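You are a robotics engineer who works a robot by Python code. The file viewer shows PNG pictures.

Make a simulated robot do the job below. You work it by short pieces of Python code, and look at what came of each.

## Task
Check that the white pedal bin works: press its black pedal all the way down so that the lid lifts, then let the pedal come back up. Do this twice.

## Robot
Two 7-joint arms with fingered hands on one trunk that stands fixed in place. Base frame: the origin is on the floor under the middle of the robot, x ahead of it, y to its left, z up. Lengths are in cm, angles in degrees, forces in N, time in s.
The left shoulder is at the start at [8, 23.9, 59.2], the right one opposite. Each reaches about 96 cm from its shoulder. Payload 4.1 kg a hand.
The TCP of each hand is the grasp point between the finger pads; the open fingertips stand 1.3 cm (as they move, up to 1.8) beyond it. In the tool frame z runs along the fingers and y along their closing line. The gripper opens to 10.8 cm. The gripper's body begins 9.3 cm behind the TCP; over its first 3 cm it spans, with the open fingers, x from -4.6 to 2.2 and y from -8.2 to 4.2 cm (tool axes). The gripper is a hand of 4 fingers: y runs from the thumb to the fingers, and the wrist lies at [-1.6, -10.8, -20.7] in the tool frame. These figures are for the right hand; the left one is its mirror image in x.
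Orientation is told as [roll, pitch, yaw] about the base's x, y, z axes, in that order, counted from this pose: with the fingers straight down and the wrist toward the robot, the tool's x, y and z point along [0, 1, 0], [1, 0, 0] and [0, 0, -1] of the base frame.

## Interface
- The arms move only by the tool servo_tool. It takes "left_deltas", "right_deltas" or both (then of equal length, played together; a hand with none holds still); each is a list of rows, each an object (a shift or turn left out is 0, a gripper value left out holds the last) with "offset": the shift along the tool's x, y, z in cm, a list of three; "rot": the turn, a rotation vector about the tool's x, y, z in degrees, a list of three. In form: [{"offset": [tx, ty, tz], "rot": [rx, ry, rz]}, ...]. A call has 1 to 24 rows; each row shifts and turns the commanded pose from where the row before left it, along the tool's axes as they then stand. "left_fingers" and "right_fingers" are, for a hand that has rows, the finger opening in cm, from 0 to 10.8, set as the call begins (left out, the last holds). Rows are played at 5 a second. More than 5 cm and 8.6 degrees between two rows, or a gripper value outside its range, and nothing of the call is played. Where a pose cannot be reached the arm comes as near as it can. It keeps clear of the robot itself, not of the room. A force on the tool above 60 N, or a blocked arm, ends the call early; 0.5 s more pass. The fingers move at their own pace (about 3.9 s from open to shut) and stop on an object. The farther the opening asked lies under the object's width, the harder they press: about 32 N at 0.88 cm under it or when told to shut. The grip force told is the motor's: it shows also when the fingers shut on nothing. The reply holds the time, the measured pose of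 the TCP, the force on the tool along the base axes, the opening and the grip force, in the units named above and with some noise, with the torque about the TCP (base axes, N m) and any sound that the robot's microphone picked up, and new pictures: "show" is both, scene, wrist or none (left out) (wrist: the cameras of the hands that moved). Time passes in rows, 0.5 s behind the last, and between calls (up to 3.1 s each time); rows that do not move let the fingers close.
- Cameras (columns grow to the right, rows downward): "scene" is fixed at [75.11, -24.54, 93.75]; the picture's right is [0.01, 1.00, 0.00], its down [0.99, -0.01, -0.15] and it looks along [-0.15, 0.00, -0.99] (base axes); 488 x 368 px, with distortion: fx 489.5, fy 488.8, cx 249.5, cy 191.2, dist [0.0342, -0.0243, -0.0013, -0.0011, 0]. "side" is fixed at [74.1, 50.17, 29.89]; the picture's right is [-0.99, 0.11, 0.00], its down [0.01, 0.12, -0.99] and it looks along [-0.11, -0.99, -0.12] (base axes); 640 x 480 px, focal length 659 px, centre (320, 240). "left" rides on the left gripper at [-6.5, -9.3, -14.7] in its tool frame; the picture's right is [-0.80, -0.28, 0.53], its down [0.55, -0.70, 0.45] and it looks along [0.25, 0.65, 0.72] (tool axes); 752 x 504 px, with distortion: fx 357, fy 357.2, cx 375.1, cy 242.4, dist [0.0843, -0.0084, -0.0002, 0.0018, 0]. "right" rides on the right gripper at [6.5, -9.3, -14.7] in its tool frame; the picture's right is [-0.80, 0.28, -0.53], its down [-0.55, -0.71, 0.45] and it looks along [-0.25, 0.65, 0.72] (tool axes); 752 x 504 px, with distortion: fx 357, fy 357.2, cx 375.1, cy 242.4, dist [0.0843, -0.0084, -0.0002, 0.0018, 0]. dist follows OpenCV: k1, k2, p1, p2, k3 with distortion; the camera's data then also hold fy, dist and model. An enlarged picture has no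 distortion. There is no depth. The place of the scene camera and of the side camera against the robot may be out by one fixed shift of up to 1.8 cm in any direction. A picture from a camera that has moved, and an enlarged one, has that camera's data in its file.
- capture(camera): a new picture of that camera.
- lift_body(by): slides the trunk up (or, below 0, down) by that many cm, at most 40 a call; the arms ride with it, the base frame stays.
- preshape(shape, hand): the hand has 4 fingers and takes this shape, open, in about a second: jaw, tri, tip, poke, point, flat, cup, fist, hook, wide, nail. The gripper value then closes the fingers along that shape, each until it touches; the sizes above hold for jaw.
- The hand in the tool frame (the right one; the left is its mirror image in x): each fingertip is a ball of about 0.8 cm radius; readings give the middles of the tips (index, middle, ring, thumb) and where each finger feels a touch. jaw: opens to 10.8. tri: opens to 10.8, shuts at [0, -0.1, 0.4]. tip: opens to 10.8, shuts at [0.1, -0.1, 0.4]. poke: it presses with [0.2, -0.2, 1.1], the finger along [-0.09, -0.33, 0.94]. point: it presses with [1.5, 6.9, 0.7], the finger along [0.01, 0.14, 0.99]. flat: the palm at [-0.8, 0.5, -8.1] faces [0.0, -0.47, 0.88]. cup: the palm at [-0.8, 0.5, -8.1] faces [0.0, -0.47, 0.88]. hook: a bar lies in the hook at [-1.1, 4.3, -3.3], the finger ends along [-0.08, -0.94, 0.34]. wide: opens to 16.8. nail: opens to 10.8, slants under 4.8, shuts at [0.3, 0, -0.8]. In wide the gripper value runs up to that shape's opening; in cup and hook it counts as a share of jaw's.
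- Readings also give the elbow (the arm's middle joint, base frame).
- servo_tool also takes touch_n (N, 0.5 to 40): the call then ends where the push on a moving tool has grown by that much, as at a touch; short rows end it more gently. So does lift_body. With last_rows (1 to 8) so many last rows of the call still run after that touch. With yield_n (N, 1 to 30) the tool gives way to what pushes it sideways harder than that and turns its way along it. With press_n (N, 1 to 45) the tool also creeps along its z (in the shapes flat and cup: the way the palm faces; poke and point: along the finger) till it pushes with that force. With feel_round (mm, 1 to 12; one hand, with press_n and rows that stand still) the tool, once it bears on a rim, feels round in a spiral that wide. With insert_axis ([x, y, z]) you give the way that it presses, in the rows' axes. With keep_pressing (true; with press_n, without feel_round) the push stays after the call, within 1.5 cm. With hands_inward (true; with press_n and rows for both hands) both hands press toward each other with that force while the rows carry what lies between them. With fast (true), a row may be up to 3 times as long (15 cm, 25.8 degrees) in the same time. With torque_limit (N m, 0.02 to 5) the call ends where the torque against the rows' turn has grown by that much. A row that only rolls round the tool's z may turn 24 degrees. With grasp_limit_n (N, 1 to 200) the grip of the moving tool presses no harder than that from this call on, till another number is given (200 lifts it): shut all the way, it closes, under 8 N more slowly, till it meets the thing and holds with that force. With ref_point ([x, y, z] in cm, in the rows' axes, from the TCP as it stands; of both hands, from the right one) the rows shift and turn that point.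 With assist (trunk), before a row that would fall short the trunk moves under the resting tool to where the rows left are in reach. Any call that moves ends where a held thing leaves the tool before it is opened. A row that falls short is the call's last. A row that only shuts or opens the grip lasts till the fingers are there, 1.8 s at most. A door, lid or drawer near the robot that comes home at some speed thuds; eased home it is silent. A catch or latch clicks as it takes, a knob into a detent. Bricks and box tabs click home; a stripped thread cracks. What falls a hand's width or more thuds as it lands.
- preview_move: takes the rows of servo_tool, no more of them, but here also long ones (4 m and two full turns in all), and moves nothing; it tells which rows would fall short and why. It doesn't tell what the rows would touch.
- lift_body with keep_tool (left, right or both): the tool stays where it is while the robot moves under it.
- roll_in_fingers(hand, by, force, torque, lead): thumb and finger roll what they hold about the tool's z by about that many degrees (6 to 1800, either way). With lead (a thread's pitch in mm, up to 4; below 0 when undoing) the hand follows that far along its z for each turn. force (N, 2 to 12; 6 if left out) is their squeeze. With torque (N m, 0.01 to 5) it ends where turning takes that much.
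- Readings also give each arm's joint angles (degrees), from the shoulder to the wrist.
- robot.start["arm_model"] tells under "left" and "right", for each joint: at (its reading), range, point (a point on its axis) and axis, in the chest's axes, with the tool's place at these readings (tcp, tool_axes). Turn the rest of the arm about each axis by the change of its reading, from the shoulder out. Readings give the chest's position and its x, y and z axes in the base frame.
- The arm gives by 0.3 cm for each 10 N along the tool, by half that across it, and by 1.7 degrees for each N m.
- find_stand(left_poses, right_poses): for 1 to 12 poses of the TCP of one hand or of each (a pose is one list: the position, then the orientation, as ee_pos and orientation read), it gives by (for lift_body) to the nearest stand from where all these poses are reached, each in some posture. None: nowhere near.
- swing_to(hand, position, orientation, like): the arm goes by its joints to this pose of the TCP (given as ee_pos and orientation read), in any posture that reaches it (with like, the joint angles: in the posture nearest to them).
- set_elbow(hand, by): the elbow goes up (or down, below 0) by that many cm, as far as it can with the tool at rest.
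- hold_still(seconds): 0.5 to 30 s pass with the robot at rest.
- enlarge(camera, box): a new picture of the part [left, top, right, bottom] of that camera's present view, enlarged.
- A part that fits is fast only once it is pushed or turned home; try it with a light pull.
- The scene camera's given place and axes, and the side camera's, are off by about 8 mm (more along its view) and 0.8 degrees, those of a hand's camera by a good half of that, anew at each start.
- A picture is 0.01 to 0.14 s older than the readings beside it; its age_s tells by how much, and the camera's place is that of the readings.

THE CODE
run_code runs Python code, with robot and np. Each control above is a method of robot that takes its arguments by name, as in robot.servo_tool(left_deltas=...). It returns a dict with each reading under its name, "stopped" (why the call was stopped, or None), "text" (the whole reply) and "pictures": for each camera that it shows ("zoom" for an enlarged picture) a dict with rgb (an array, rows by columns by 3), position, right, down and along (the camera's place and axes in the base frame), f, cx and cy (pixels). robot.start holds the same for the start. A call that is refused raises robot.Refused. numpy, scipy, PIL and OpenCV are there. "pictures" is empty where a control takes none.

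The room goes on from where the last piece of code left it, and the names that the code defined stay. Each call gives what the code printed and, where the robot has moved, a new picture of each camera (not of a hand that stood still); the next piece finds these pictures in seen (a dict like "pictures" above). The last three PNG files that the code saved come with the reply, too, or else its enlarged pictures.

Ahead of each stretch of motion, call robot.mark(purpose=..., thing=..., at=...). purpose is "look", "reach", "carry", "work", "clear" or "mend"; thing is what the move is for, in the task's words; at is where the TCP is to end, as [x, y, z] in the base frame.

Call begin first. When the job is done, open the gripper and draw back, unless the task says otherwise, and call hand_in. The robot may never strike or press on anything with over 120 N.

Request:
begin()

```text
The code runs in /workdir/runs/start0.
time_s: 0.0
left_ee_pos: [60.0, 2.05, 21.03]
left_orientation: [0.1, 0.1, 0.1]
left_ft_force: [0.5, -0.1, -0.6]
left_wrist_torque: [0.01, 0.01, 0.05]
left_grip_width: 10.76
left_grip_force: 0.1
left_shape: jaw
left_fingertips: [[-0.91, 6.07, 0.38], [1.01, 6.28, 0.43], [2.8, 6.26, 0.02], [0.7, -6.11, 0.23]]
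left_joint angles: [26.2, 3.0, -37.9, 103.4, -7.4, -94.1, 44.4]
left_elbow: [26.56, 22.51, 25.42]
right_ee_pos: [41.31, -49.62, 23.27]
right_orientation: [0.0, 0.0, 0.1]
right_ft_force: [-0.6, 0.5, -0.2]
right_wrist_torque: [0.02, 0.02, -0.02]
right_grip_width: 10.79
right_grip_force: 0.0
right_shape: jaw
right_fingertips: [[0.95, 6.06, 0.44], [-1.02, 6.19, 0.43], [-2.82, 6.2, -0.08], [-0.64, -6.12, 0.14]]
right_joint angles: [-30.5, 73.8, 1.4, 130.9, 37.3, -47.2, 42.3]
right_elbow: [-1.88, -60.26, 49.92]
trunk travel left (down, up): [-9.7, 84.3]
chest position: [0.02, -0.11, 58.95]
chest axes: [[1.0, 0.0004, -0.0023], [-0.0004, 1.0, 0.002], [0.0023, -0.002, 1.0]]
at 0 s; pictures: scene, right, left, side
```

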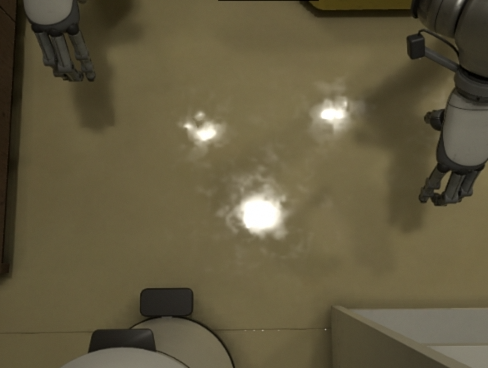

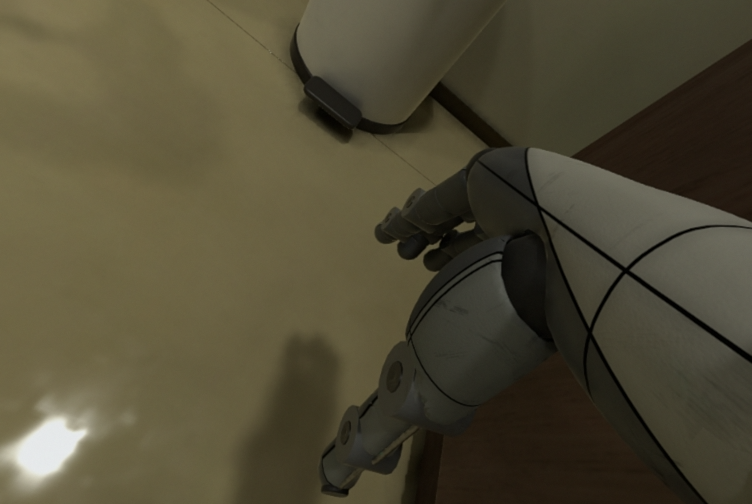

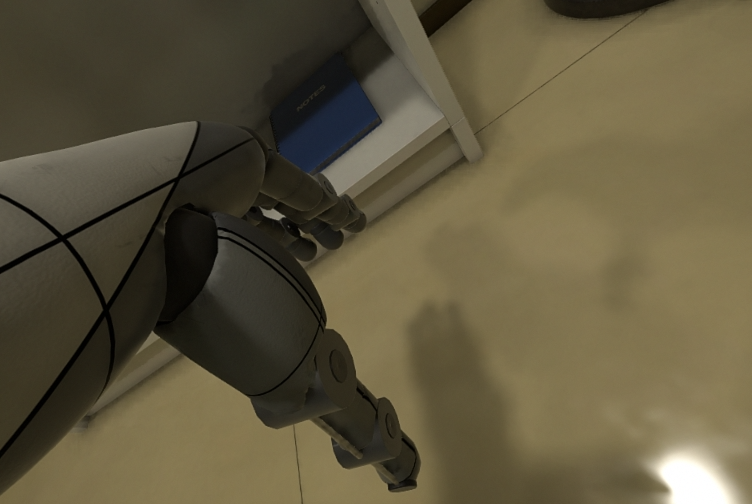

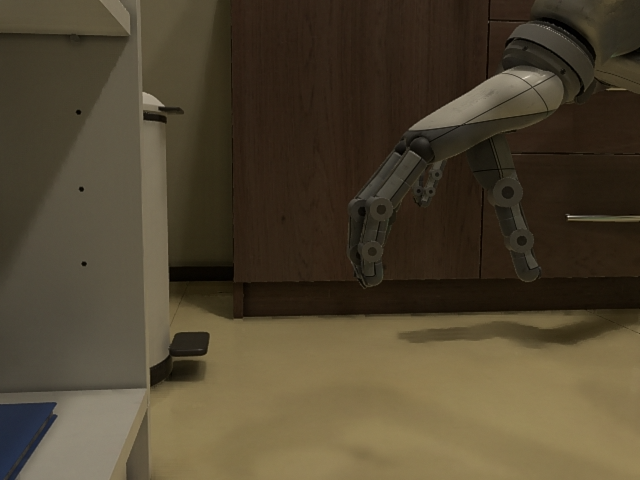

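```python
from PIL import Image
print(robot.start.keys())
for k,p in robot.start['pictures'].items():
    print(k,{a:b for a,b in p.items() if a!='rgb'})
print(robot.start['arm_model'])
z1=robot.enlarge(camera='scene',box=[50,248,250,368])
z2=robot.enlarge(camera='side',box=[120,300,240,400])
z3=robot.enlarge(camera='right',box=[270,40,420,160])
for z in (z1,z2,z3):
    p=z['pictures']['zoom'];print(p['rgb'].shape,{a:b for a,b in p.items() if a!='rgb'})
```

```text
dict_keys(['stopped', 'text', 'time_s', 'left_ee_pos', 'left_orientation', 'left_ft_force', 'left_wrist_torque', 'left_grip_width', 'left_grip_force', 'left_shape', 'left_fingertips', 'left_joint angles', 'left_elbow', 'right_ee_pos', 'right_orientation', 'right_ft_force', 'right_wrist_torque', 'right_grip_width', 'right_grip_force', 'right_shape', 'right_fingertips', 'right_joint angles', 'right_elbow', 'trunk travel left (down, up)', 'chest position', 'chest axes', 'pictures', 'arm_model'])
scene {'position': array([ 75.11, -24.54,  93.75]), 'right': array([0.0073, 1.    , 0.    ]), 'down': array([ 0.988 , -0.0072, -0.1542]), 'along': array([-0.1542,  0.0011, -0.988 ]), 'f': 489.5, 'cx': 249.5, 'cy': 191.2, 'fy': 488.8, 'dist': array([ 0.0342, -0.0243, -0.0013, -0.0011,  0.    ]), 'model': 'radial', 'age_s': 0.039}
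right {'position': array([ 32.04, -43.19,  37.9 ]), 'right': array([ 0.2862, -0.7974,  0.5313]), 'down': array([-0.7037, -0.5513, -0.4482]), 'along': array([ 0.6503, -0.2456, -0.7188]), 'f': 357.0, 'cx': 375.1, 'cy': 242.4, 'fy': 357.2, 'dist': array([ 0.0843, -0.0084, -0.0002,  0.0018,  0.    ]), 'model': 'radial', 'age_s': 0.032}
left {'position': array([50.8 , -4.47, 35.74]), 'right': array([-0.2821, -0.7977, -0.5331]), 'down': array([-0.7065,  0.5486, -0.447 ]), 'along': array([ 0.6491,  0.2506, -0.7183]), 'f': 357.0, 'cx': 375.1, 'cy': 242.4, 'fy': 357.2, 'dist': array([ 0.0843, -0.0084, -0.0002,  0.0018,  0.    ]), 'model': 'radial', 'age_s': 0.04}
side {'position': array([74.1 , 50.17, 29.89]), 'right': array([-0.9936,  0.113 ,  0.    ]), 'down': array([ 0.0133,  0.1166, -0.9931]), 'along': array([-0.1122, -0.9867, -0.1173]), 'f': 659.4, 'cx': 320.0, 'cy': 240.0, 'age_s': 0.047}
{'left': {'at': [26.18, 3.0, -37.88, 103.37, -7.41, -94.1, 44.43], 'range': [[-66.0, 170.0], [-23.0, 147.0], [-147.0, 147.0], [2.0, 144.0], [-164.0, 164.0], [-115.0, 115.0], [-172.0, 172.0]], 'point': [[6.86, 16.69, 0.01], [7.82, 23.98, 0.21], [12.76, 24.22, -10.16], [26.3, 22.54, -33.44], [33.63, 14.73, -30.83], [49.04, 3.76, -17.09], [52.36, 3.75, -21.47]], 'axis': [[0.0007, -0.9559, -0.2936], [0.8964, -0.1295, 0.4238], [-0.4298, -0.021, 0.9027], [-0.6356, -0.703, -0.319], [-0.5245, 0.6965, -0.4897], [-0.5572, -0.7157, -0.4211], [-0.6046, 0.0021, 0.7966]], 'slides': [False, False, False, False, False, False, False], 'tcp': [59.93, 2.08, -37.74], 'tool_axes': [[-0.0005, 1.0, -0.003], [1.0, 0.0005, 0.0035], [0.0035, -0.003, -1.0]]}, 'right': {'at': [-30.53, 73.77, 1.45, 130.94, 37.32, -47.25, 42.27], 'range': [[-66.0, 170.0], [-23.0, 147.0], [-147.0, 147.0], [2.0, 144.0], [-164.0, 164.0],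 [-115.0, 115.0], [-172.0, 172.0]], 'point': [[6.86, -16.45, 0.08], [5.76, -23.71, 0.38], [2.55, -34.49, -1.98], [-2.18, -60.13, -8.94], [7.85, -57.47, -12.64], [30.26, -51.17, -14.78], [33.59, -51.18, -19.16]], 'axis': [[-0.0007, -0.9547, 0.2975], [-0.8625, 0.1511, 0.483], [-0.2793, -0.938, -0.2053], [0.4001, -0.3081, 0.8631], [0.8424, 0.4946, -0.214], [0.537, -0.7377, 0.4091], [0.6045, -0.0017, -0.7966]], 'slides': [False, False, False, False, False, False, False], 'tcp': [41.15, -49.61, -35.44], 'tool_axes': [[-0.0017, 1.0, -0.0034], [1.0, 0.0017, 0.0033], [0.0034, -0.0034, -1.0]]}}
(372, 488, 3) {'position': array([ 75.11, -24.54,  93.75]), 'right': array([0.0073, 1.    , 0.    ]), 'down': array([ 0.988 , -0.0072, -0.1542]), 'along': array([-0.1542,  0.0011, -0.988 ]), 'f': 1201.6, 'cx': 486.5, 'cy': -94.7, 'age_s': 0.039}
(480, 640, 3) {'position': array([74.1 , 50.17, 29.89]), 'right': array([-0.9936,  0.113 ,  0.    ]), 'down': array([ 0.0133,  0.1166, -0.9931]), 'along': array([-0.1122, -0.9867, -0.1173]), 'f': 3165.1, 'cx': 992.0, 'cy': -288.0, 'age_s': 0.047}
(503, 752, 3) {'position': array([ 32.04, -43.19,  37.9 ]), 'right': array([ 0.2862, -0.7974,  0.5313]), 'down': array([-0.7037, -0.5513, -0.4482]), 'along': array([ 0.6503, -0.2456, -0.7188]), 'f': 1552.4, 'cx': 505.3, 'cy': 857.6, 'age_s': 0.032}
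at 0 s; pictures: 002_zoom.png, 003_zoom.png, 004_zoom.png
```

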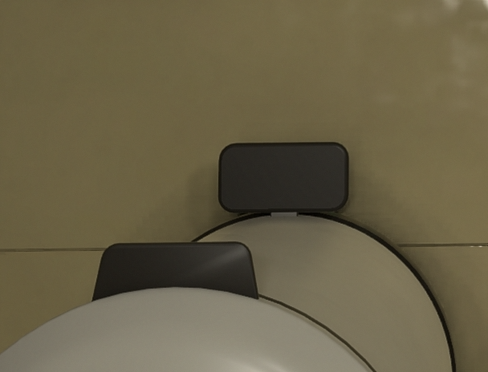

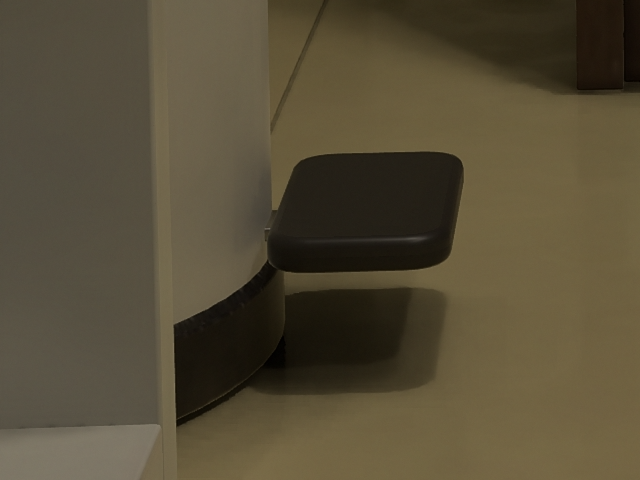

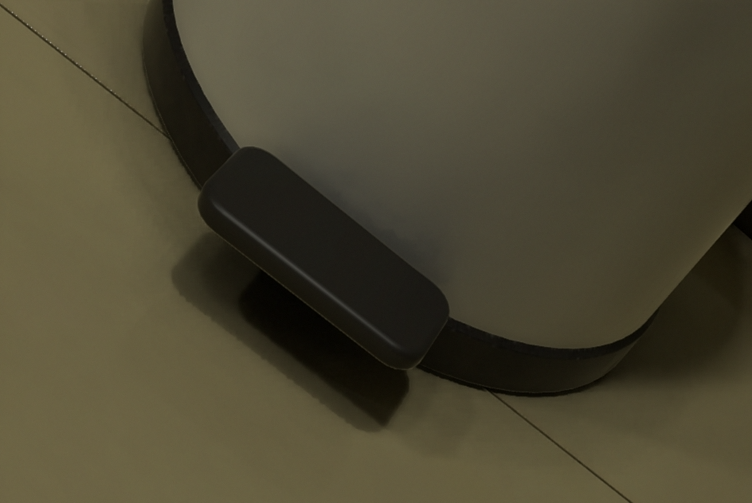

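```python
import cv2
from scipy.spatial.transform import Rotation as Rot
def ray(p,u,v):
    if 'dist' in p:
        K=np.array([[p['f'],0,p['cx']],[0,p.get('fy',p['f']),p['cy']],[0,0,1]])
        x,y=cv2.undistortPoints(np.array([[[u,v]]],float),K,np.array(p['dist']))[0,0]
    else:
        x=(u-p['cx'])/p['f'];y=(v-p['cy'])/p['f']
    d=p['right']*x+p['down']*y+p['along'];return np.array(p['position']),d/np.linalg.norm(d)
def tri(*rs):
    A=np.zeros((3,3));b=np.zeros(3)
    for o,d in rs:
        M=np.eye(3)-np.outer(d,d);A+=M;b+=M@o
    X=np.linalg.solve(A,b)
    return X.round(2),[round(float(np.linalg.norm(np.cross(X-o,d))),2) for o,d in rs]
def onz(r,z):
    o,d=r;return (o+d*(z-o[2])/d[2]).round(2)
P1,P2,P3=[z['pictures']['zoom'] for z in (z1,z2,z3)]
S=robot.start['pictures']
r1,r2,r3=ray(P1,284,176),ray(P2,372,193),ray(P3,326,250)
print(tri(r1,r2,r3),tri(r1,r2),tri(r1,r3),tri(r2,r3))
for z in (4,5):
    print([onz(ray(P1,*q),z) for q in [(219,143),(349,143),(349,211),(219,211)]])
print('tab',tri(ray(P1,176,243),ray(S['side'],182,109)))
print('floor line',onz(ray(P1,5,250),0),onz(ray(P1,480,245),0),onz(ray(P2,326,0),0),onz(ray(P2,273,130),0),onz(ray(P3,3,8),0),onz(ray(P3,630,501),0),onz(ray(S['left'],477,133),0),onz(ray(S['left'],645,12),0))
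z4=robot.enlarge(camera='side',box=[110,60,270,180])
z5=robot.enlarge(camera='left',box=[500,0,752,150])
```

```text
(array([ 81.22, -39.53,   5.13]), [0.44, 0.71, 0.52]) (array([ 81.3 , -39.06,   5.73]), [0.41, 0.41]) (array([ 81.01, -39.52,   4.65]), [0.26, 0.26]) (array([ 81.47, -39.86,   5.06]), [0.55, 0.55])
[array([ 78.6 , -44.19,   4.  ]), array([ 78.67, -34.65,   4.  ]), array([ 83.53, -34.6 ,   4.  ]), array([ 83.46, -44.05,   4.  ])]
[array([ 78.56, -43.97,   5.  ]), array([ 78.63, -34.54,   5.  ]), array([ 83.43, -34.49,   5.  ]), array([ 83.36, -43.84,   5.  ])]
tab (array([ 81.97, -38.86,  36.77]), [0.15, 0.15])
floor line [ 86.58 -61.02   0.  ] [ 86.48 -25.12   0.  ] [ 88.22 -93.75   0.  ] [ 87.97 -69.77   0.  ] [ 87.4  -24.74   0.  ] [ 87.25 -55.29   0.  ] [ 88.97 -11.24   0.  ] [ 88.76 -32.34   0.  ]
at 0 s; pictures: 005_zoom.png, 006_zoom.png
```

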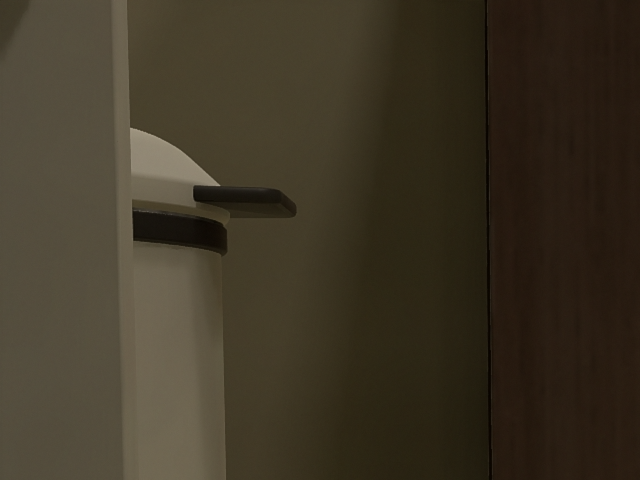

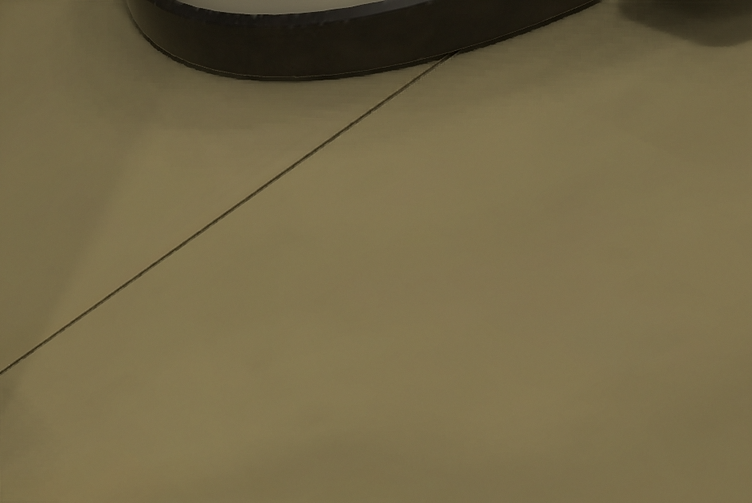

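```python
R0=np.array([[0,1,0],[1,0,0],[0,0,-1]],float).T
def Rof(o): return Rot.from_euler('xyz',o,degrees=True).as_matrix()@R0
def rows_through(poses):
    rows=[]
    for (p0,Ra),(p1,Rb) in zip(poses[:-1],poses[1:]):
        rows.append({'offset':(Ra.T@(np.array(p1)-np.array(p0))).round(4).tolist(),'rot':Rot.from_matrix(Ra.T@Rb).as_rotvec(degrees=True).round(4).tolist()})
    return rows
st=robot.start
for o in ([0,-20,0],[0,-25,0],[0,-30,0],[0,-25,-10]):
    print(o,robot.find_stand(right_poses=[[80.5,-39.5,10]+o,[80.5,-39.5,2]+o])['text'])
    rows=rows_through([(st['right_ee_pos'],Rof(st['right_orientation'])),([80.5,-39.5,10],Rof(o)),([80.5,-39.5,2],Rof(o))])
    print(robot.preview_move(right_deltas=rows)['text'])
```

```text
[0, -20, 0] by: None
every row is in reach
right fingertips at the last pose, as now bent (base frame): [[86.3, -38.7, 3.7], [86.4, -40.6, 3.7], [86.2, -42.4, 4.1], [74.8, -40.3, -0.3]]
[0, -25, 0] by: None
every row is in reach
right fingertips at the last pose, as now bent (base frame): [[86.1, -38.7, 4.2], [86.2, -40.6, 4.2], [86.0, -42.4, 4.6], [75.0, -40.3, -0.8]]
[0, -30, 0] by: None
every row is in reach
right fingertips at the last pose, as now bent (base frame): [[85.9, -38.7, 4.7], [86.0, -40.6, 4.7], [85.8, -42.4, 5.1], [75.2, -40.3, -1.3]]
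[0, -25, -10] by: None
every row is in reach
right fingertips at the last pose, as now bent (base frame): [[86.2, -39.7, 4.2], [85.9, -41.6, 4.2], [85.5, -43.3, 4.6], [74.9, -39.3, -0.8]]
at 0 s; pictures: scene, side
```

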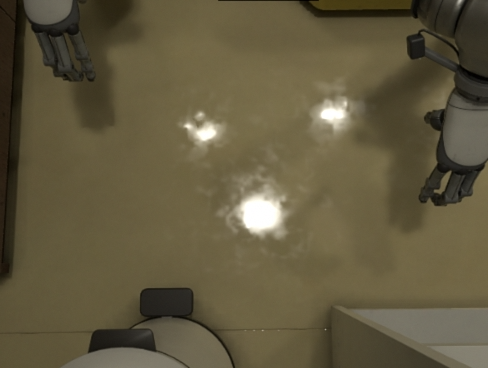

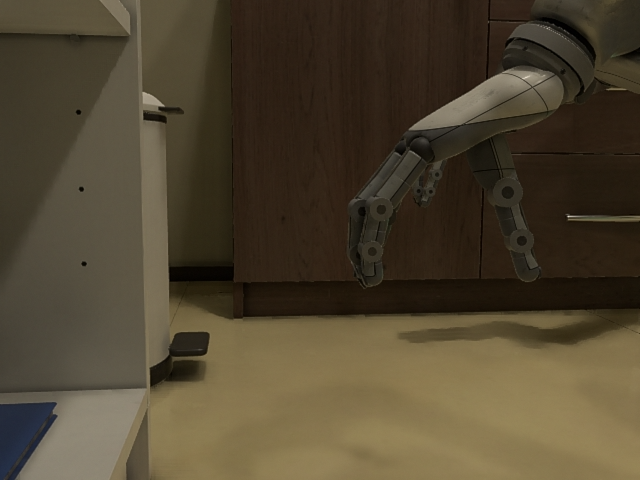

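```python
o=[0,-25,0]
for p in ([80.5,-39.5,10],[80.5,-39.5,6],[80.5,-39.5,4],[80.5,-39.5,3],[80.5,-39.5,2],[70,-39.5,2]):
    print(p,robot.find_stand(right_poses=[p+o]))
for x in (80.5,82,84,86,88,92):
    rows=rows_through([(st['right_ee_pos'],Rof(st['right_orientation'])),([x,-39.5,10],Rof(o)),([x,-39.5,2],Rof(o))])
    r=robot.preview_move(right_deltas=rows);print(x,r)
m=st['arm_model']['right']
def fk(q,m=m):
    T=np.eye(4);pts=[]
    for i in range(7):
        a=np.array(m['axis'][i]);p=np.array(m['point'][i])
        pts.append(T[:3,:3]@p+T[:3,3])
        R=Rot.from_rotvec(a*np.radians(q[i]-m['at'][i])).as_matrix()
        M=np.eye(4);M[:3,:3]=R;M[:3,3]=p-R@p;T=T@M
    return T[:3,:3]@np.array(m['tcp'])+T[:3,3],T[:3,:3]@np.array(m['tool_axes']).T,pts
pt=np.array(m['point']);print(np.linalg.norm(pt[3]-pt[1]),np.linalg.norm(pt[5]-pt[3]))
w=np.array(m['tool_axes'])@(pt[5]-m['tcp']);print(w)
for pitch in (-20,-25,-30,-35):
    W=np.array([80.5,-39.5,2.5])+Rof([0,pitch,0])@w
    print(pitch,W,np.linalg.norm(W-[8,-23.9,59.2]),np.linalg.norm(W-[8,-23.9,51.2]))
```

```text
[80.5, -39.5, 10] {'stopped': None, 'text': 'by: 0.0', 'by': 0.0, 'pictures': {}}
[80.5, -39.5, 6] {'stopped': None, 'text': 'by: None', 'by': None, 'pictures': {}}
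[80.5, -39.5, 4] {'stopped': None, 'text': 'by: None', 'by': None, 'pictures': {}}
[80.5, -39.5, 3] {'stopped': None, 'text': 'by: None', 'by': None, 'pictures': {}}
[80.5, -39.5, 2] {'stopped': None, 'text': 'by: None', 'by': None, 'pictures': {}}
[70, -39.5, 2] {'stopped': None, 'text': 'by: 0.0', 'by': 0.0, 'pictures': {}}
80.5 {'stopped': None, 'text': 'every row is in reach\nright fingertips at the last pose, as now bent (base frame): [[86.1, -38.7, 4.2], [86.2, -40.6, 4.2], [86.0, -42.4, 4.6], [75.0, -40.3, -0.8]]', 'every row is in reach': '', 'right fingertips at the last pose, as now bent (base frame)': [[86.1, -38.7, 4.2], [86.2, -40.6, 4.2], [86.0, -42.4, 4.6], [75.0, -40.3, -0.8]], 'pictures': {}}
82 {'stopped': None, 'text': 'every row is in reach\nright fingertips at the last pose, as now bent (base frame): [[87.6, -38.7, 4.2], [87.7, -40.6, 4.2], [87.5, -42.4, 4.6], [76.5, -40.3, -0.8]]', 'every row is in reach': '', 'right fingertips at the last pose, as now bent (base frame)': [[87.6, -38.7, 4.2], [87.7, -40.6, 4.2], [87.5, -42.4, 4.6], [76.5, -40.3, -0.8]], 'pictures': {}}
84 {'stopped': None, 'text': 'right hand would fall short: row 2 (row 2: the arm is stretched; short by 1.7 cm and 0.0 degrees; the last pose is in reach with the trunk moved by -5.0 cm; with assist the robot looks for a place from which the rows are in reach)\nright fingertips at the last pose, as now bent (base frame): [[89.6, -38.7, 4.2], [89.7, -40.6, 4.2], [89.5, -42.4, 4.6], [78.5, -40.3, -0.8]]', 'right hand would fall short': 'row 2 (row 2: the arm is stretched; short by 1.7 cm and 0.0 degrees; the last pose is in reach with the trunk moved by -5.0 cm; with assist the robot looks for a place from which the rows are in reach)', 'right fingertips at the last pose, as now bent (base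 frame)': [[89.6, -38.7, 4.2], [89.7, -40.6, 4.2], [89.5, -42.4, 4.6], [78.5, -40.3, -0.8]], 'pictures': {}}
86 {'stopped': None, 'text': 'right hand would fall short: row 2 (row 2: the arm is stretched; short by 4.8 cm and 0.0 degrees; the last pose is in reach with the trunk moved by -5.0 cm; with assist the robot looks for a place from which the rows are in reach)\nright fingertips at the last pose, as now bent (base frame): [[91.6, -38.7, 4.2], [91.7, -40.6, 4.2], [91.5, -42.4, 4.6], [80.5, -40.3, -0.8]]', 'right hand would fall short': 'row 2 (row 2: the arm is stretched; short by 4.8 cm and 0.0 degrees; the last pose is in reach with the trunk moved by -5.0 cm; with assist the robot looks for a place from which the rows are in reach)', 'right fingertips at the last pose, as now bent (base frame)': [[91.6, -38.7, 4.2], [91.7, -40.6, 4.2], [91.5, -42.4, 4.6], [80.5, -40.3, -0.8]], 'pictures': {}}
88 {'stopped': None, 'text': 'right hand would fall short: row 2 (row 2: the arm is stretched; short by 7.8 cm and 0.0 degrees; no clear posture reaches the last pose from here; with assist the robot looks for a place from which the rows are in reach)\nright fingertips at the last pose, as now bent (base frame): [[93.6, -38.7, 4.2], [93.7, -40.6, 4.2], [93.5, -42.4, 4.6], [82.5, -40.3, -0.8]]', 'right hand would fall short': 'row 2 (row 2: the arm is stretched; short by 7.8 cm and 0.0 degrees; no clear posture reaches the last pose from here; with assist the robot looks for a place from which the rows are in reach)', 'right fingertips at the last pose, as now bent (base frame)': [[93.6, -38.7, 4.2], [93.7, -40.6, 4.2], [93.5, -42.4, 4.6], [82.5, -40.3, -0.8]], 'pictures': {}}
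92 {'stopped': None, 'text': 'right hand would fall short: row 1, 2 (row 1: the arm is stretched; short by 4.1 cm and 2.0 degrees; no clear posture reaches the last pose from here; with assist the robot looks for a place from which the rows are in reach)\nright fingertips at the last pose, as now bent (base frame): [[97.6, -38.7, 4.2], [97.7, -40.6, 4.2], [97.5, -42.4, 4.6], [86.5, -40.3, -0.8]]', 'right hand would fall short': 'row 1, 2 (row 1: the arm is stretched; short by 4.1 cm and 2.0 degrees; no clear posture reaches the last pose from here; with assist the robot looks for a place from which the rows are in reach)', 'right fingertips at the last pose, as now bent (base frame)': [[97.6, -38.7, 4.2], [97.7, -40.6, 4.2], [97.5, -42.4, 4.6], [86.5, -40.3, -0.8]], 'pictures': {}}
38.42294106390087 34.157587736841144
[ -1.611731 -10.824474 -20.691722]
-20 [ 63.25133593 -41.111731    18.24167033] 70.8980858431908 66.5973370446749
-25 [ 61.94499534 -41.111731    16.67844839] 70.81234749328266 66.3177482409044
-30 [ 60.77986953 -41.111731    15.0073199 ] 70.95739063970416 66.2711732565246
-35 [ 59.76482583 -41.111731    13.24100315] 71.33071055375797 66.45845558366398
at 0 s; pictures: scene, side
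```

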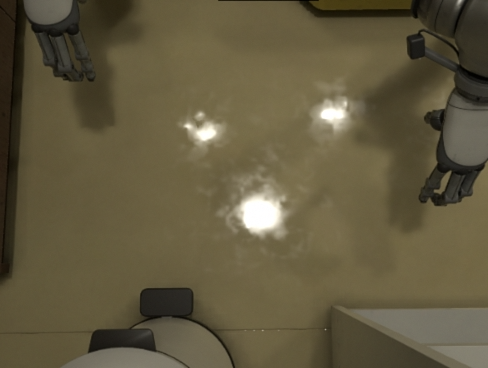

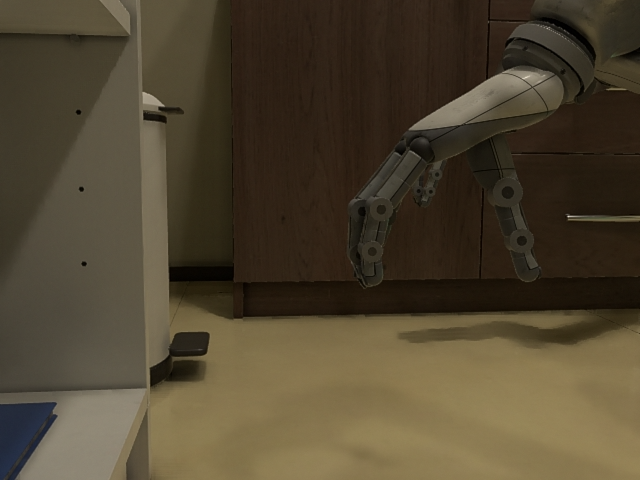

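```python
def brief(r):
    for k in r:
        if k in('text','pictures') or k.startswith('left') or k=='chest axes': continue
        print(' ',k,':',r[k])
robot.mark(purpose='reach',thing='black pedal of the white pedal bin',at=[79.8,-39.7,9.5])
r=robot.preshape(shape='poke',hand='right');brief(r)
p0=np.array(r['right_ee_pos']);Ra=Rof(r['right_orientation']);Rb=Rof([0,-25,0]);p1=np.array([79.8,-39.7,16.5])
N=16;poses=[]
rv=Rot.from_matrix(Ra.T@Rb).as_rotvec()
for i in range(N+1):
    t=i/N;s=t*t*(3-2*t);tr=min(1,t/0.8);sr=tr*tr*(3-2*tr)
    poses.append((p0+(p1-p0)*s,Ra@Rot.from_rotvec(rv*sr).as_matrix()))
rows=rows_through(poses)
pv=robot.preview_move(right_deltas=rows);print(pv['text'])
```

```text
stopped : None
  time_s : 1.6
  right_ee_pos : [41.31, -49.66, 23.26]
  right_orientation : [0.1, 0.0, 0.1]
  right_ft_force : [1.2, 0.1, 0.1]
  right_wrist_torque : [-0.01, -0.02, 0.01]
  right_grip_width : 0.0
  right_grip_force : 0.1
  right_shape : poke
  right_fingertips : [[0.32, 0.35, 0.36], [-0.91, -0.26, -4.62], [-2.71, -0.9, -5.48], [0.65, -0.08, -4.32]]
  right_joint angles : [-30.5, 73.8, 1.4, 130.9, 37.5, -47.2, 42.2]
  right_elbow : [-1.74, -60.12, 49.84]
  trunk travel left (down, up) : [-9.7, 84.3]
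  chest position : [0.02, -0.11, 58.95]
every row is in reach
right fingertips at the last pose, as now bent (base frame): [[80.2, -39.4, 16.2], [77.4, -40.6, 20.5], [76.6, -42.4, 21.2], [77.8, -39.0, 20.3]]
at 2 s; pictures: scene, right, side
```

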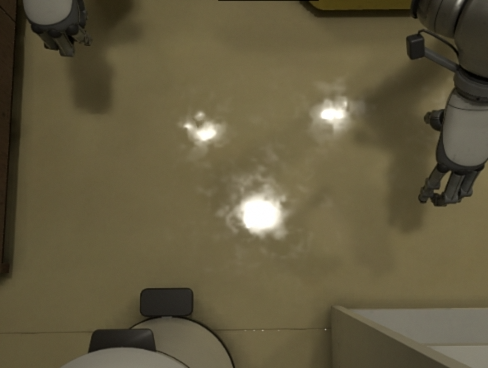

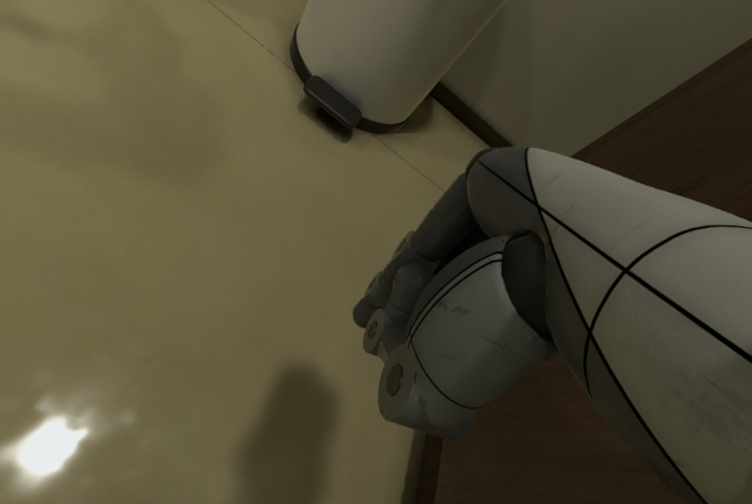

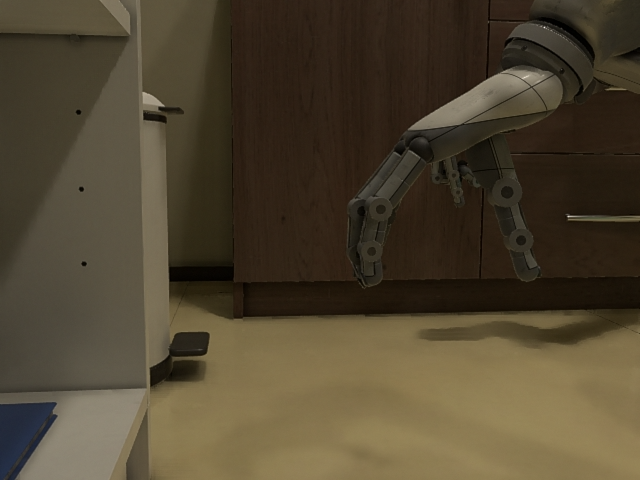

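```python
p1=np.array([79.4,-39.8,16.5]);poses=[]
for i in range(N+1):
    t=i/N;s=t*t*(3-2*t);tr=min(1,t/0.8);sr=tr*tr*(3-2*tr)
    poses.append((p0+(p1-p0)*s,Ra@Rot.from_rotvec(rv*sr).as_matrix()))
robot.mark(purpose='reach',thing='black pedal of the white pedal bin',at=[79.4,-39.8,16.5])
r=robot.servo_tool(right_deltas=rows_through(poses));brief(r)
za=robot.enlarge(camera='side',box=[110,200,350,400])
```

```text
stopped : stopped in row 5 (right hand): the arm was blocked; the commanded pose is now the measured one
  time_s : 3.0
  right_ee_pos : [45.43, -48.4, 22.21]
  right_orientation : [0.3, -3.8, 0.2]
  right_ft_force : [0.3, -0.7, -0.2]
  right_wrist_torque : [-0.01, 0.0, 0.01]
  right_grip_width : 0.0
  right_grip_force : 0.1
  right_shape : poke
  right_fingertips : [[0.19, 0.12, 0.26], [-0.91, -0.43, -5.19], [-2.72, -0.78, -5.86], [0.57, -0.35, -4.43]]
  right_joint angles : [-21.3, 69.6, -5.1, 127.5, 33.0, -47.8, 42.5]
  right_elbow : [0.85, -59.52, 45.92]
  right joints allow a turn about the tool's z of : [80.0, -30.0]
  the right forearm leant on something, up to 19 N : 
  trunk travel left (down, up) : [-9.7, 84.3]
  chest position : [0.16, -0.12, 59.0]
  stops so far : 1
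  stopped in row 5 (right hand) : the arm was blocked; the commanded pose is now the measured one
at 3 s; pictures: scene, right, side, 033_zoom.png
```

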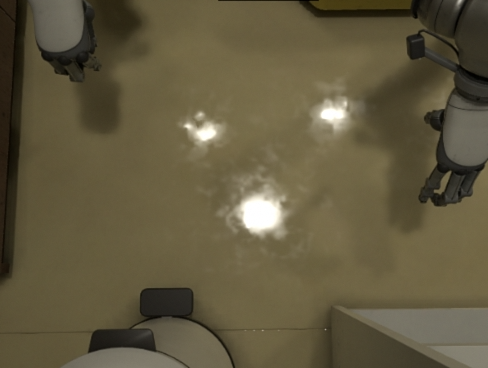

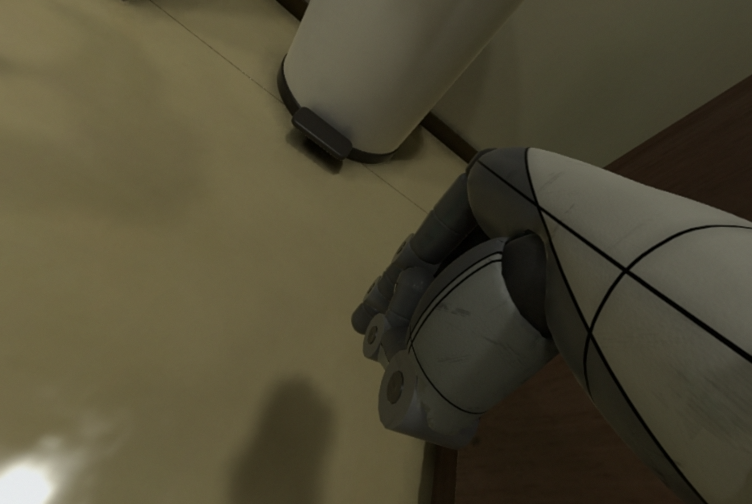

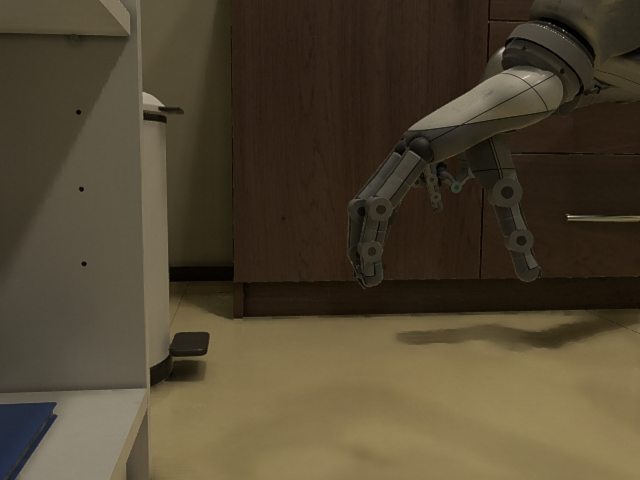

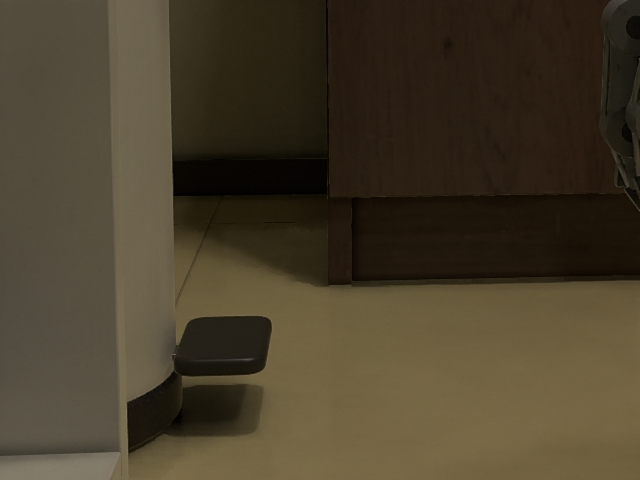

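```python
print(r['text'])
def ony(r_,y):
    o,d=r_;return (o+d*(y-o[1])/d[1]).round(2)
print('cab corner side',onz(ray(S['side'],235,318),0),'scene',onz(ray(S['scene'],9,276),0),onz(ray(S['scene'],24,5),0))
print('door bottom edge scene', onz(ray(S['scene'],14,5),6))
for y in (-69,-66):
    print(y,'handle low',ony(ray(S['side'],567,217),y),ony(ray(S['side'],639,218),y),'handle up',ony(ray(S['side'],610,90),y),'gaps',ony(ray(S['side'],560,154),y),ony(ray(S['side'],500,21),y),ony(ray(S['side'],482,277),y))
zb=robot.enlarge(camera='side',box=[460,0,640,135])
zc=robot.enlarge(camera='scene',box=[0,0,130,100])
im=Image.fromarray(S['side']['rgb']).crop((460,0,640,135)).resize((720,540),Image.LANCZOS)
g=lambda a:(255*(np.asarray(a)/255.)**0.6).astype(np.uint8)
Image.fromarray(g(im)).save('a_before.png');Image.fromarray(g(zb['pictures']['zoom']['rgb'])).save('b_now.png');Image.fromarray(g(zc['pictures']['zoom']['rgb'])).save('c_scene.png')
for q in (st['right_joint angles'],r['right_joint angles']):
    t,R,pts=fk(q);print(np.round(np.array(pts)+st['chest position'],1).tolist(),t+st['chest position'])
```

```text
time_s: 3.0
left_ee_pos: [60.01, 2.04, 21.03]
left_orientation: [0.1, 0.1, 0.1]
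left_ft_force: [-0.2, 0.2, 0.0]
left_wrist_torque: [0.02, 0.01, 0.0]
left_grip_width: 10.76
left_grip_force: 0.0
left_shape: jaw
left_fingertips: [[-0.91, 6.07, 0.38], [1.01, 6.28, 0.43], [2.8, 6.26, 0.02], [0.7, -6.11, 0.23]]
left_joint angles: [26.3, 3.0, -37.9, 103.3, -7.4, -94.2, 44.4]
left_elbow: [26.46, 22.47, 25.89]
right_ee_pos: [45.43, -48.4, 22.21]
right_orientation: [0.3, -3.8, 0.2]
right_ft_force: [0.3, -0.7, -0.2]
right_wrist_torque: [-0.01, 0.0, 0.01]
right_grip_width: 0.0
right_grip_force: 0.1
right_shape: poke
right_fingertips: [[0.19, 0.12, 0.26], [-0.91, -0.43, -5.19], [-2.72, -0.78, -5.86], [0.57, -0.35, -4.43]]
right_joint angles: [-21.3, 69.6, -5.1, 127.5, 33.0, -47.8, 42.5]
right_elbow: [0.85, -59.52, 45.92]
right joints allow a turn about the tool's z of: [80.0, -30.0]
the right forearm leant on something, up to 19 N
trunk travel left (down, up): [-9.7, 84.3]
chest position: [0.16, -0.12, 59.0]
chest axes: [[1.0, -0.0002, -0.0023], [0.0002, 1.0, 0.0011], [0.0023, -0.0011, 1.0]]
stops so far: 1
stopped in row 5 (right hand): the arm was blocked; the commanded pose is now the measured one
cab corner side [ 76.32 -75.55   0.  ] scene [ 76.28 -69.56   0.  ] [ 21.74 -70.06   0.  ]
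door bottom edge scene [ 25.16 -69.03   6.  ]
-69 handle low [ 13.18 -69.    19.5 ] [ -1.45 -69.    19.17] handle up [  5.8  -69.    43.32] gaps [ 15.11 -69.    31.41] [ 27.63 -69.    55.36] [ 29.61 -69.     8.24]
-66 handle low [ 14.71 -66.    19.77] [  0.46 -66.    19.44] handle up [  7.52 -66.    42.98] gaps [ 16.6  -66.    31.37] [ 28.8  -66.    54.71] [ 30.73 -66.     8.79]
[[6.9, -16.6, 59.0], [5.8, -23.8, 59.3], [2.6, -34.6, 57.0], [-2.1, -60.2, 50.0], [7.9, -57.6, 46.3], [30.3, -51.3, 44.2], [33.6, -51.3, 39.8]] [ 41.18934642 -49.72899922  23.50019967]
[[6.9, -16.6, 59.0], [6.1, -23.9, 59.2], [3.6, -34.5, 55.7], [0.5, -59.5, 46.1], [10.7, -56.7, 42.9], [33.1, -50.2, 42.5], [36.7, -50.2, 38.4]] [ 45.34022169 -48.49081282  22.62264546]
at 3 s; pictures: a_before.png, b_now.png, c_scene.png
```

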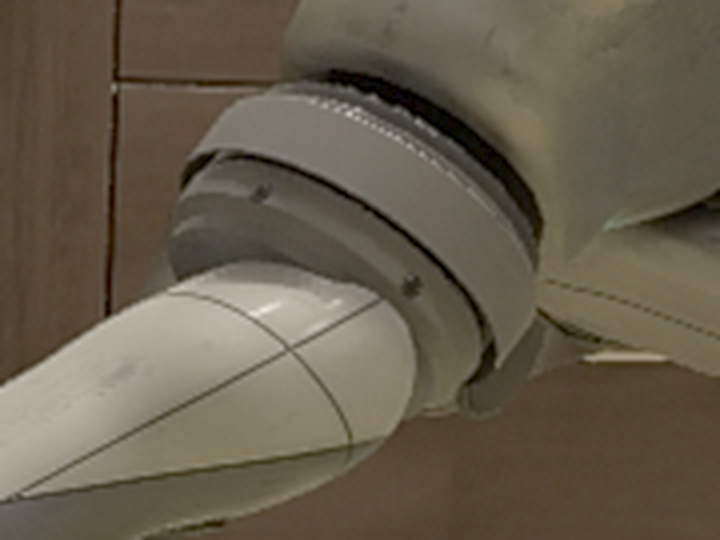

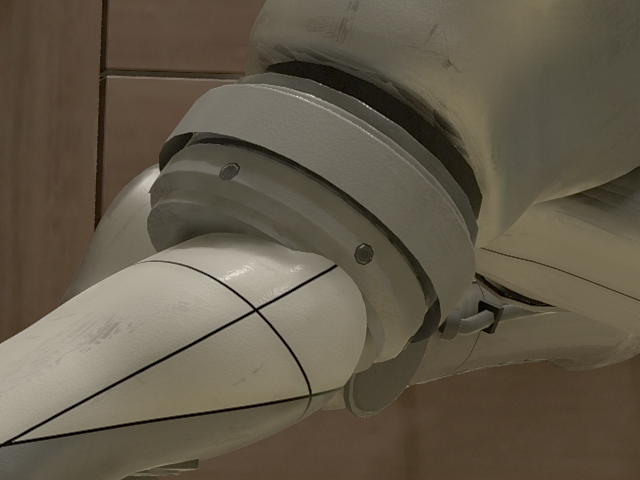

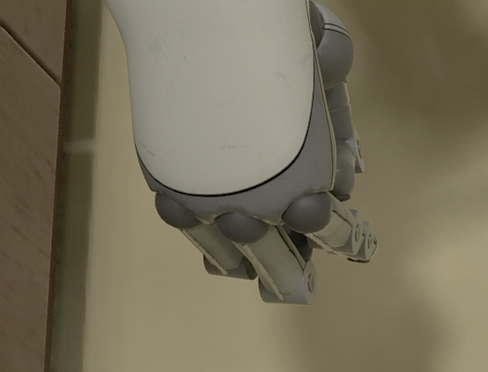

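```python
robot.mark(purpose='mend',thing='right forearm clear of the cabinet',at=[45.4,-48.4,28.2])
r=robot.lift_body(by=6);brief(r)
zb=robot.enlarge(camera='side',box=[460,0,640,240])
Image.fromarray(g(zb['pictures']['zoom']['rgb'])).save('b_now.png')
```

```text
stopped : None
  time_s : 4.3
  right_ee_pos : [45.55, -48.48, 28.16]
  right_orientation : [0.3, -3.8, 0.2]
  right_ft_force : [-0.4, 0.5, 0.1]
  right_wrist_torque : [-0.02, 0.01, 0.0]
  right_grip_width : 0.0
  right_grip_force : 0.1
  right_shape : poke
  right_fingertips : [[0.19, 0.12, 0.26], [-0.91, -0.43, -5.19], [-2.72, -0.78, -5.86], [0.57, -0.35, -4.43]]
  right_joint angles : [-21.3, 69.4, -5.0, 127.5, 32.9, -48.0, 42.4]
  right_elbow : [0.35, -59.67, 52.01]
  the right forearm leant on something, up to 12 N : 
  trunk travel left (down, up) : [-15.7, 78.3]
  chest position : [0.22, -0.14, 64.95]
  stops so far : 1
at 4 s; pictures: scene, right, left, side, b_now.png
```

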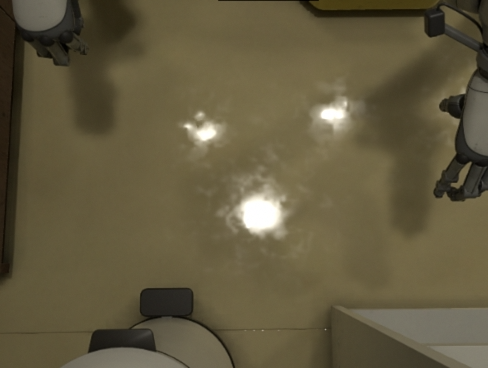

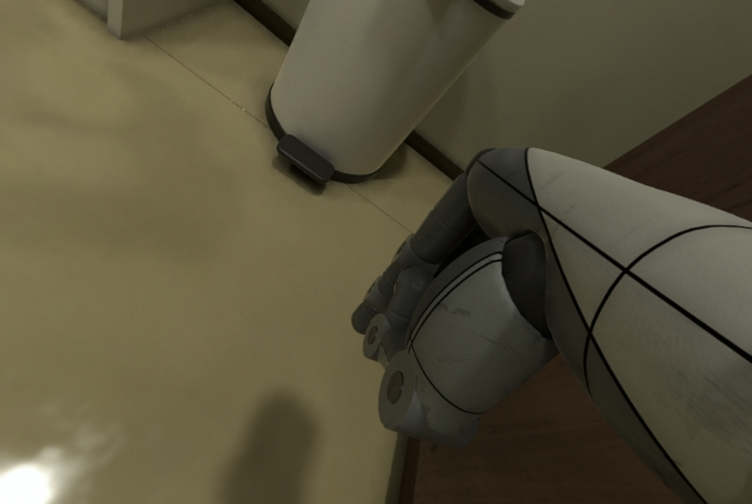

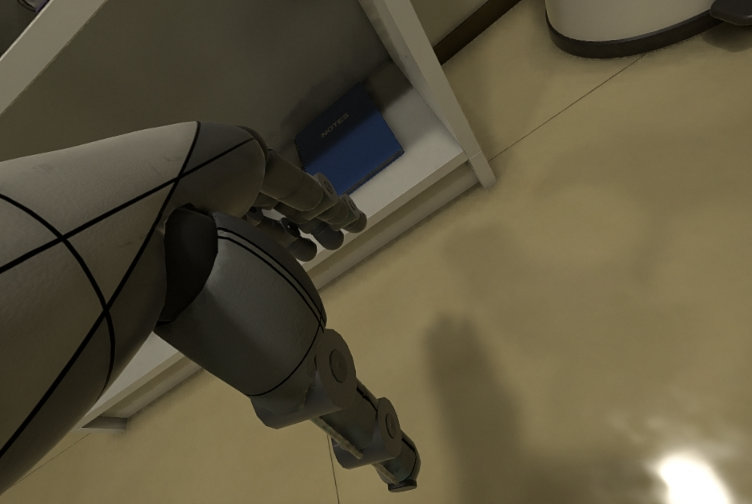

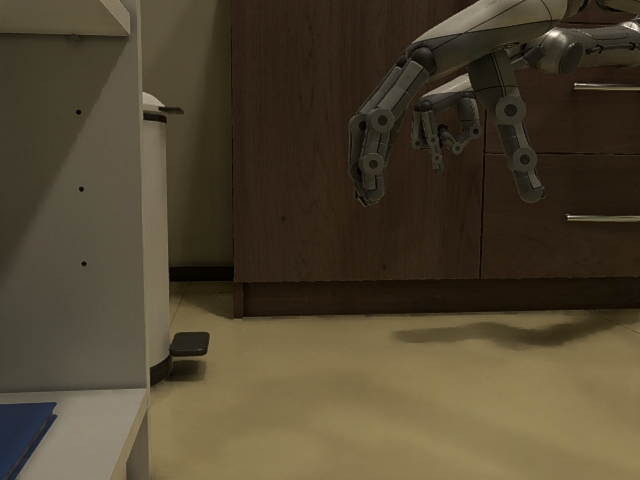

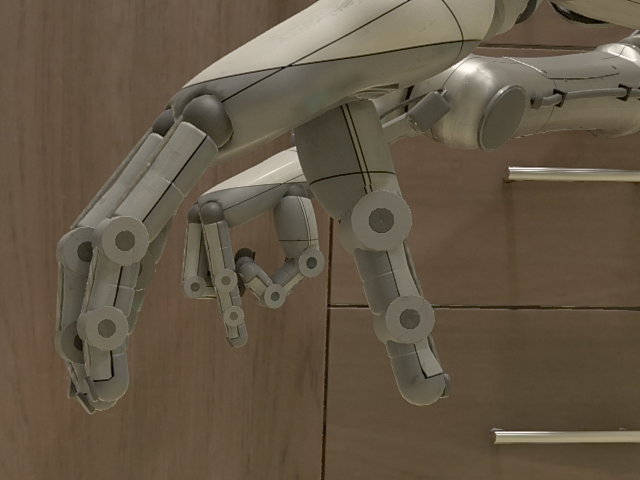

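```python
def ss(t):
    t=min(1,max(0,t));return t*t*(3-2*t)
p0=np.array(r['right_ee_pos']);Ra=Rof(r['right_orientation']);rv=Rot.from_matrix(Ra.T@Rb).as_rotvec()
p1=np.array([79.4,-39.8,22.5]);c1=np.array([53,-41.5,29.5]);c2=np.array([68,-39.8,28])
N=17;poses=[]
for i in range(N+1):
    t=i/N;s=ss(t)
    p=(1-s)**3*p0+3*(1-s)**2*s*c1+3*(1-s)*s*s*c2+s**3*p1
    poses.append((p,Ra@Rot.from_rotvec(rv*ss((t-0.2)/0.65)).as_matrix()))
rows=rows_through(poses)
print(max(np.linalg.norm(x['offset']) for x in rows))
pv=robot.preview_move(right_deltas=rows);print(pv['text'])
assert 'every row is in reach' in pv['text']
robot.mark(purpose='reach',thing='black pedal of the white pedal bin',at=p1.tolist())
r=robot.servo_tool(right_deltas=rows);brief(r)
za=robot.enlarge(camera='side',box=[60,80,440,400])
```

```text
3.3512972697151175
every row is in reach
right fingertips at the last pose, as now bent (base frame): [[79.5, -39.7, 22.6], [76.8, -40.7, 27.2], [76.1, -42.5, 27.8], [77.2, -39.2, 26.7]]
  stopped : None
  time_s : 8.8
  right_ee_pos : [79.34, -39.83, 22.75]
  right_orientation : [0.2, -25.0, -0.2]
  right_ft_force : [-0.3, -0.1, -0.1]
  right_wrist_torque : [0.0, -0.01, -0.01]
  right_grip_width : 0.0
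  right_grip_force : 0.0
  right_shape : poke
  right_fingertips : [[0.19, 0.12, 0.26], [-0.91, -0.43, -5.19], [-2.72, -0.78, -5.86], [0.57, -0.35, -4.43]]
  right_joint angles : [26.1, 35.2, -24.3, 73.4, 11.0, -29.2, 35.8]
  right_elbow : [26.67, -43.54, 37.86]
  right joints allow a turn about the tool's z of : [130.0, -30.0]
  trunk travel left (down, up) : [-15.7, 78.3]
  chest position : [0.32, -0.13, 64.86]
  stops so far : 1
at 9 s; pictures: scene, right, side, 042_zoom.png
```

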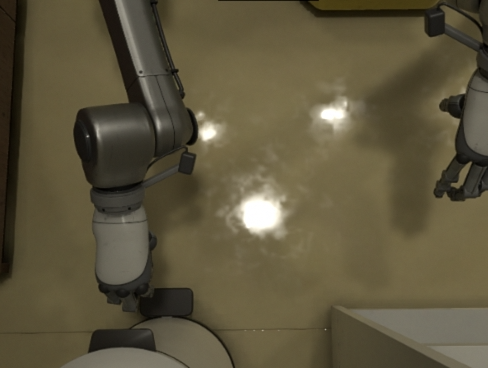

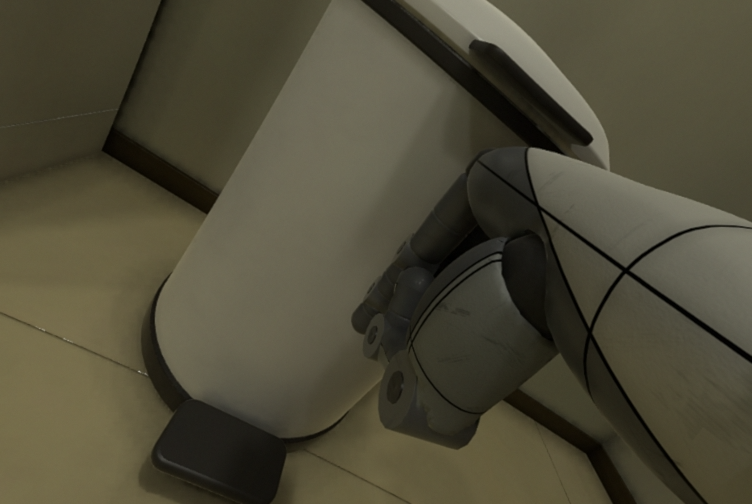

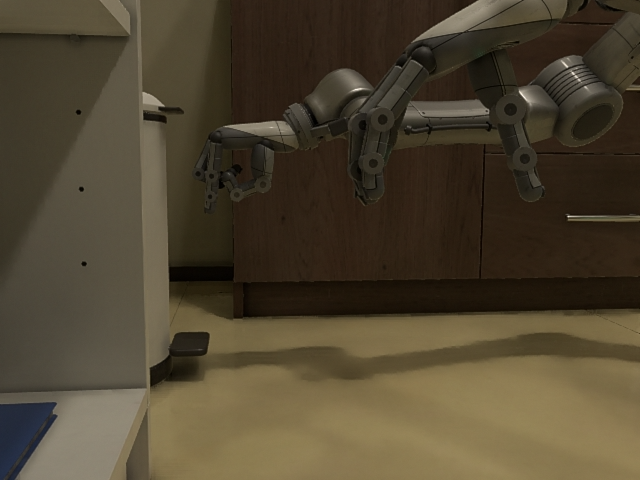

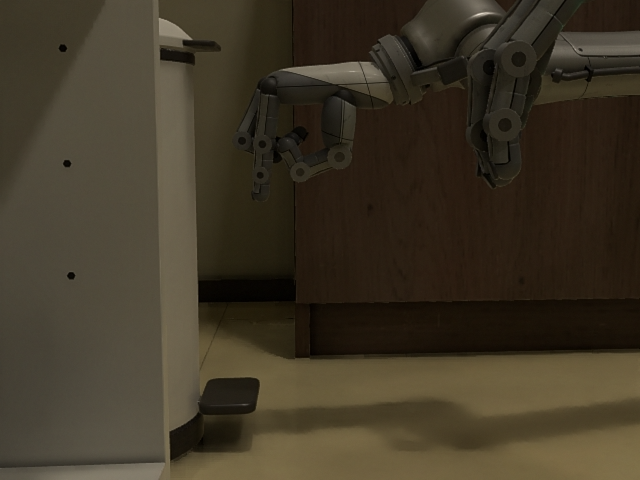

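```python
Z=za['pictures']['zoom']
tip=np.array(r['right_ee_pos'])+Rof(r['right_orientation'])@np.array(r['right_fingertips'][0]);print('tip',tip)
print('side: tip',ony(ray(Z,260,193),tip[1]),'knuckle',ony(ray(Z,233,141),-40.8),'wall',ony(ray(Z,196,141),-39.5),ony(ray(Z,199,380),-39.5),'pedal',ony(ray(Z,231,391),-39.5))
rr=ray(seen['right'],219,449)
print(tri(rr,r3),tri(rr,r2),tri(rr,r1),tri(rr,r1,r2,r3),onz(rr,5))
for p in ([80.5,-39.5,10],[80.5,-39.5,6],[80.5,-39.5,4],[80.5,-39.5,2],[78,-39.5,2],[76,-39.5,2]):
    print(p,robot.find_stand(right_poses=[p+[0,-25,0]])['text'])
zc=robot.enlarge(camera='scene',box=[200,0,488,100])
Image.fromarray(g(zc['pictures']['zoom']['rgb'])).save('c_scene.png')
zd=robot.enlarge(camera='right',box=[120,360,336,504])
Image.fromarray(g(zd['pictures']['zoom']['rgb'])).save('d_right.png')
for z in (0,10,20): print(z,onz(ray(S['scene'],318,10),z),onz(ray(S['scene'],308,0),z))
print(r['left_elbow'])
```

```text
tip [ 79.55902178 -39.63985696  22.56567669]
side: tip [ 78.8  -39.64  23.66] knuckle [ 81.17 -40.8   28.29] wall [ 84.3  -39.5   28.32] [ 84.61 -39.5    6.67] pedal [ 81.76 -39.5    5.56]
(array([ 82.11, -39.48,   3.84]), [0.24, 0.24]) (array([ 81.37, -38.96,   5.56]), [0.38, 0.38]) (array([ 80.91, -39.  ,   5.58]), [0.11, 0.11]) (array([ 81.22, -39.35,   5.13]), [0.36, 0.33, 0.73, 0.62]) [ 81.26 -39.01   5.  ]
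[80.5, -39.5, 10] by: -10.0
[80.5, -39.5, 6] by: -10.0
[80.5, -39.5, 4] by: -10.0
[80.5, -39.5, 2] by: -10.0
[78, -39.5, 2] by: -10.0
[76, -39.5, 2] by: -10.0
0 [ 23.03 -10.13   0.  ] [ 20.83 -12.12   0.  ]
10 [ 28.59 -11.67  10.  ] [ 26.62 -13.45  10.  ]
20 [ 34.14 -13.21  20.  ] [ 32.41 -14.77  20.  ]
[26.8, 22.39, 31.7]
at 9 s; pictures: scene, side, c_scene.png, d_right.png
```

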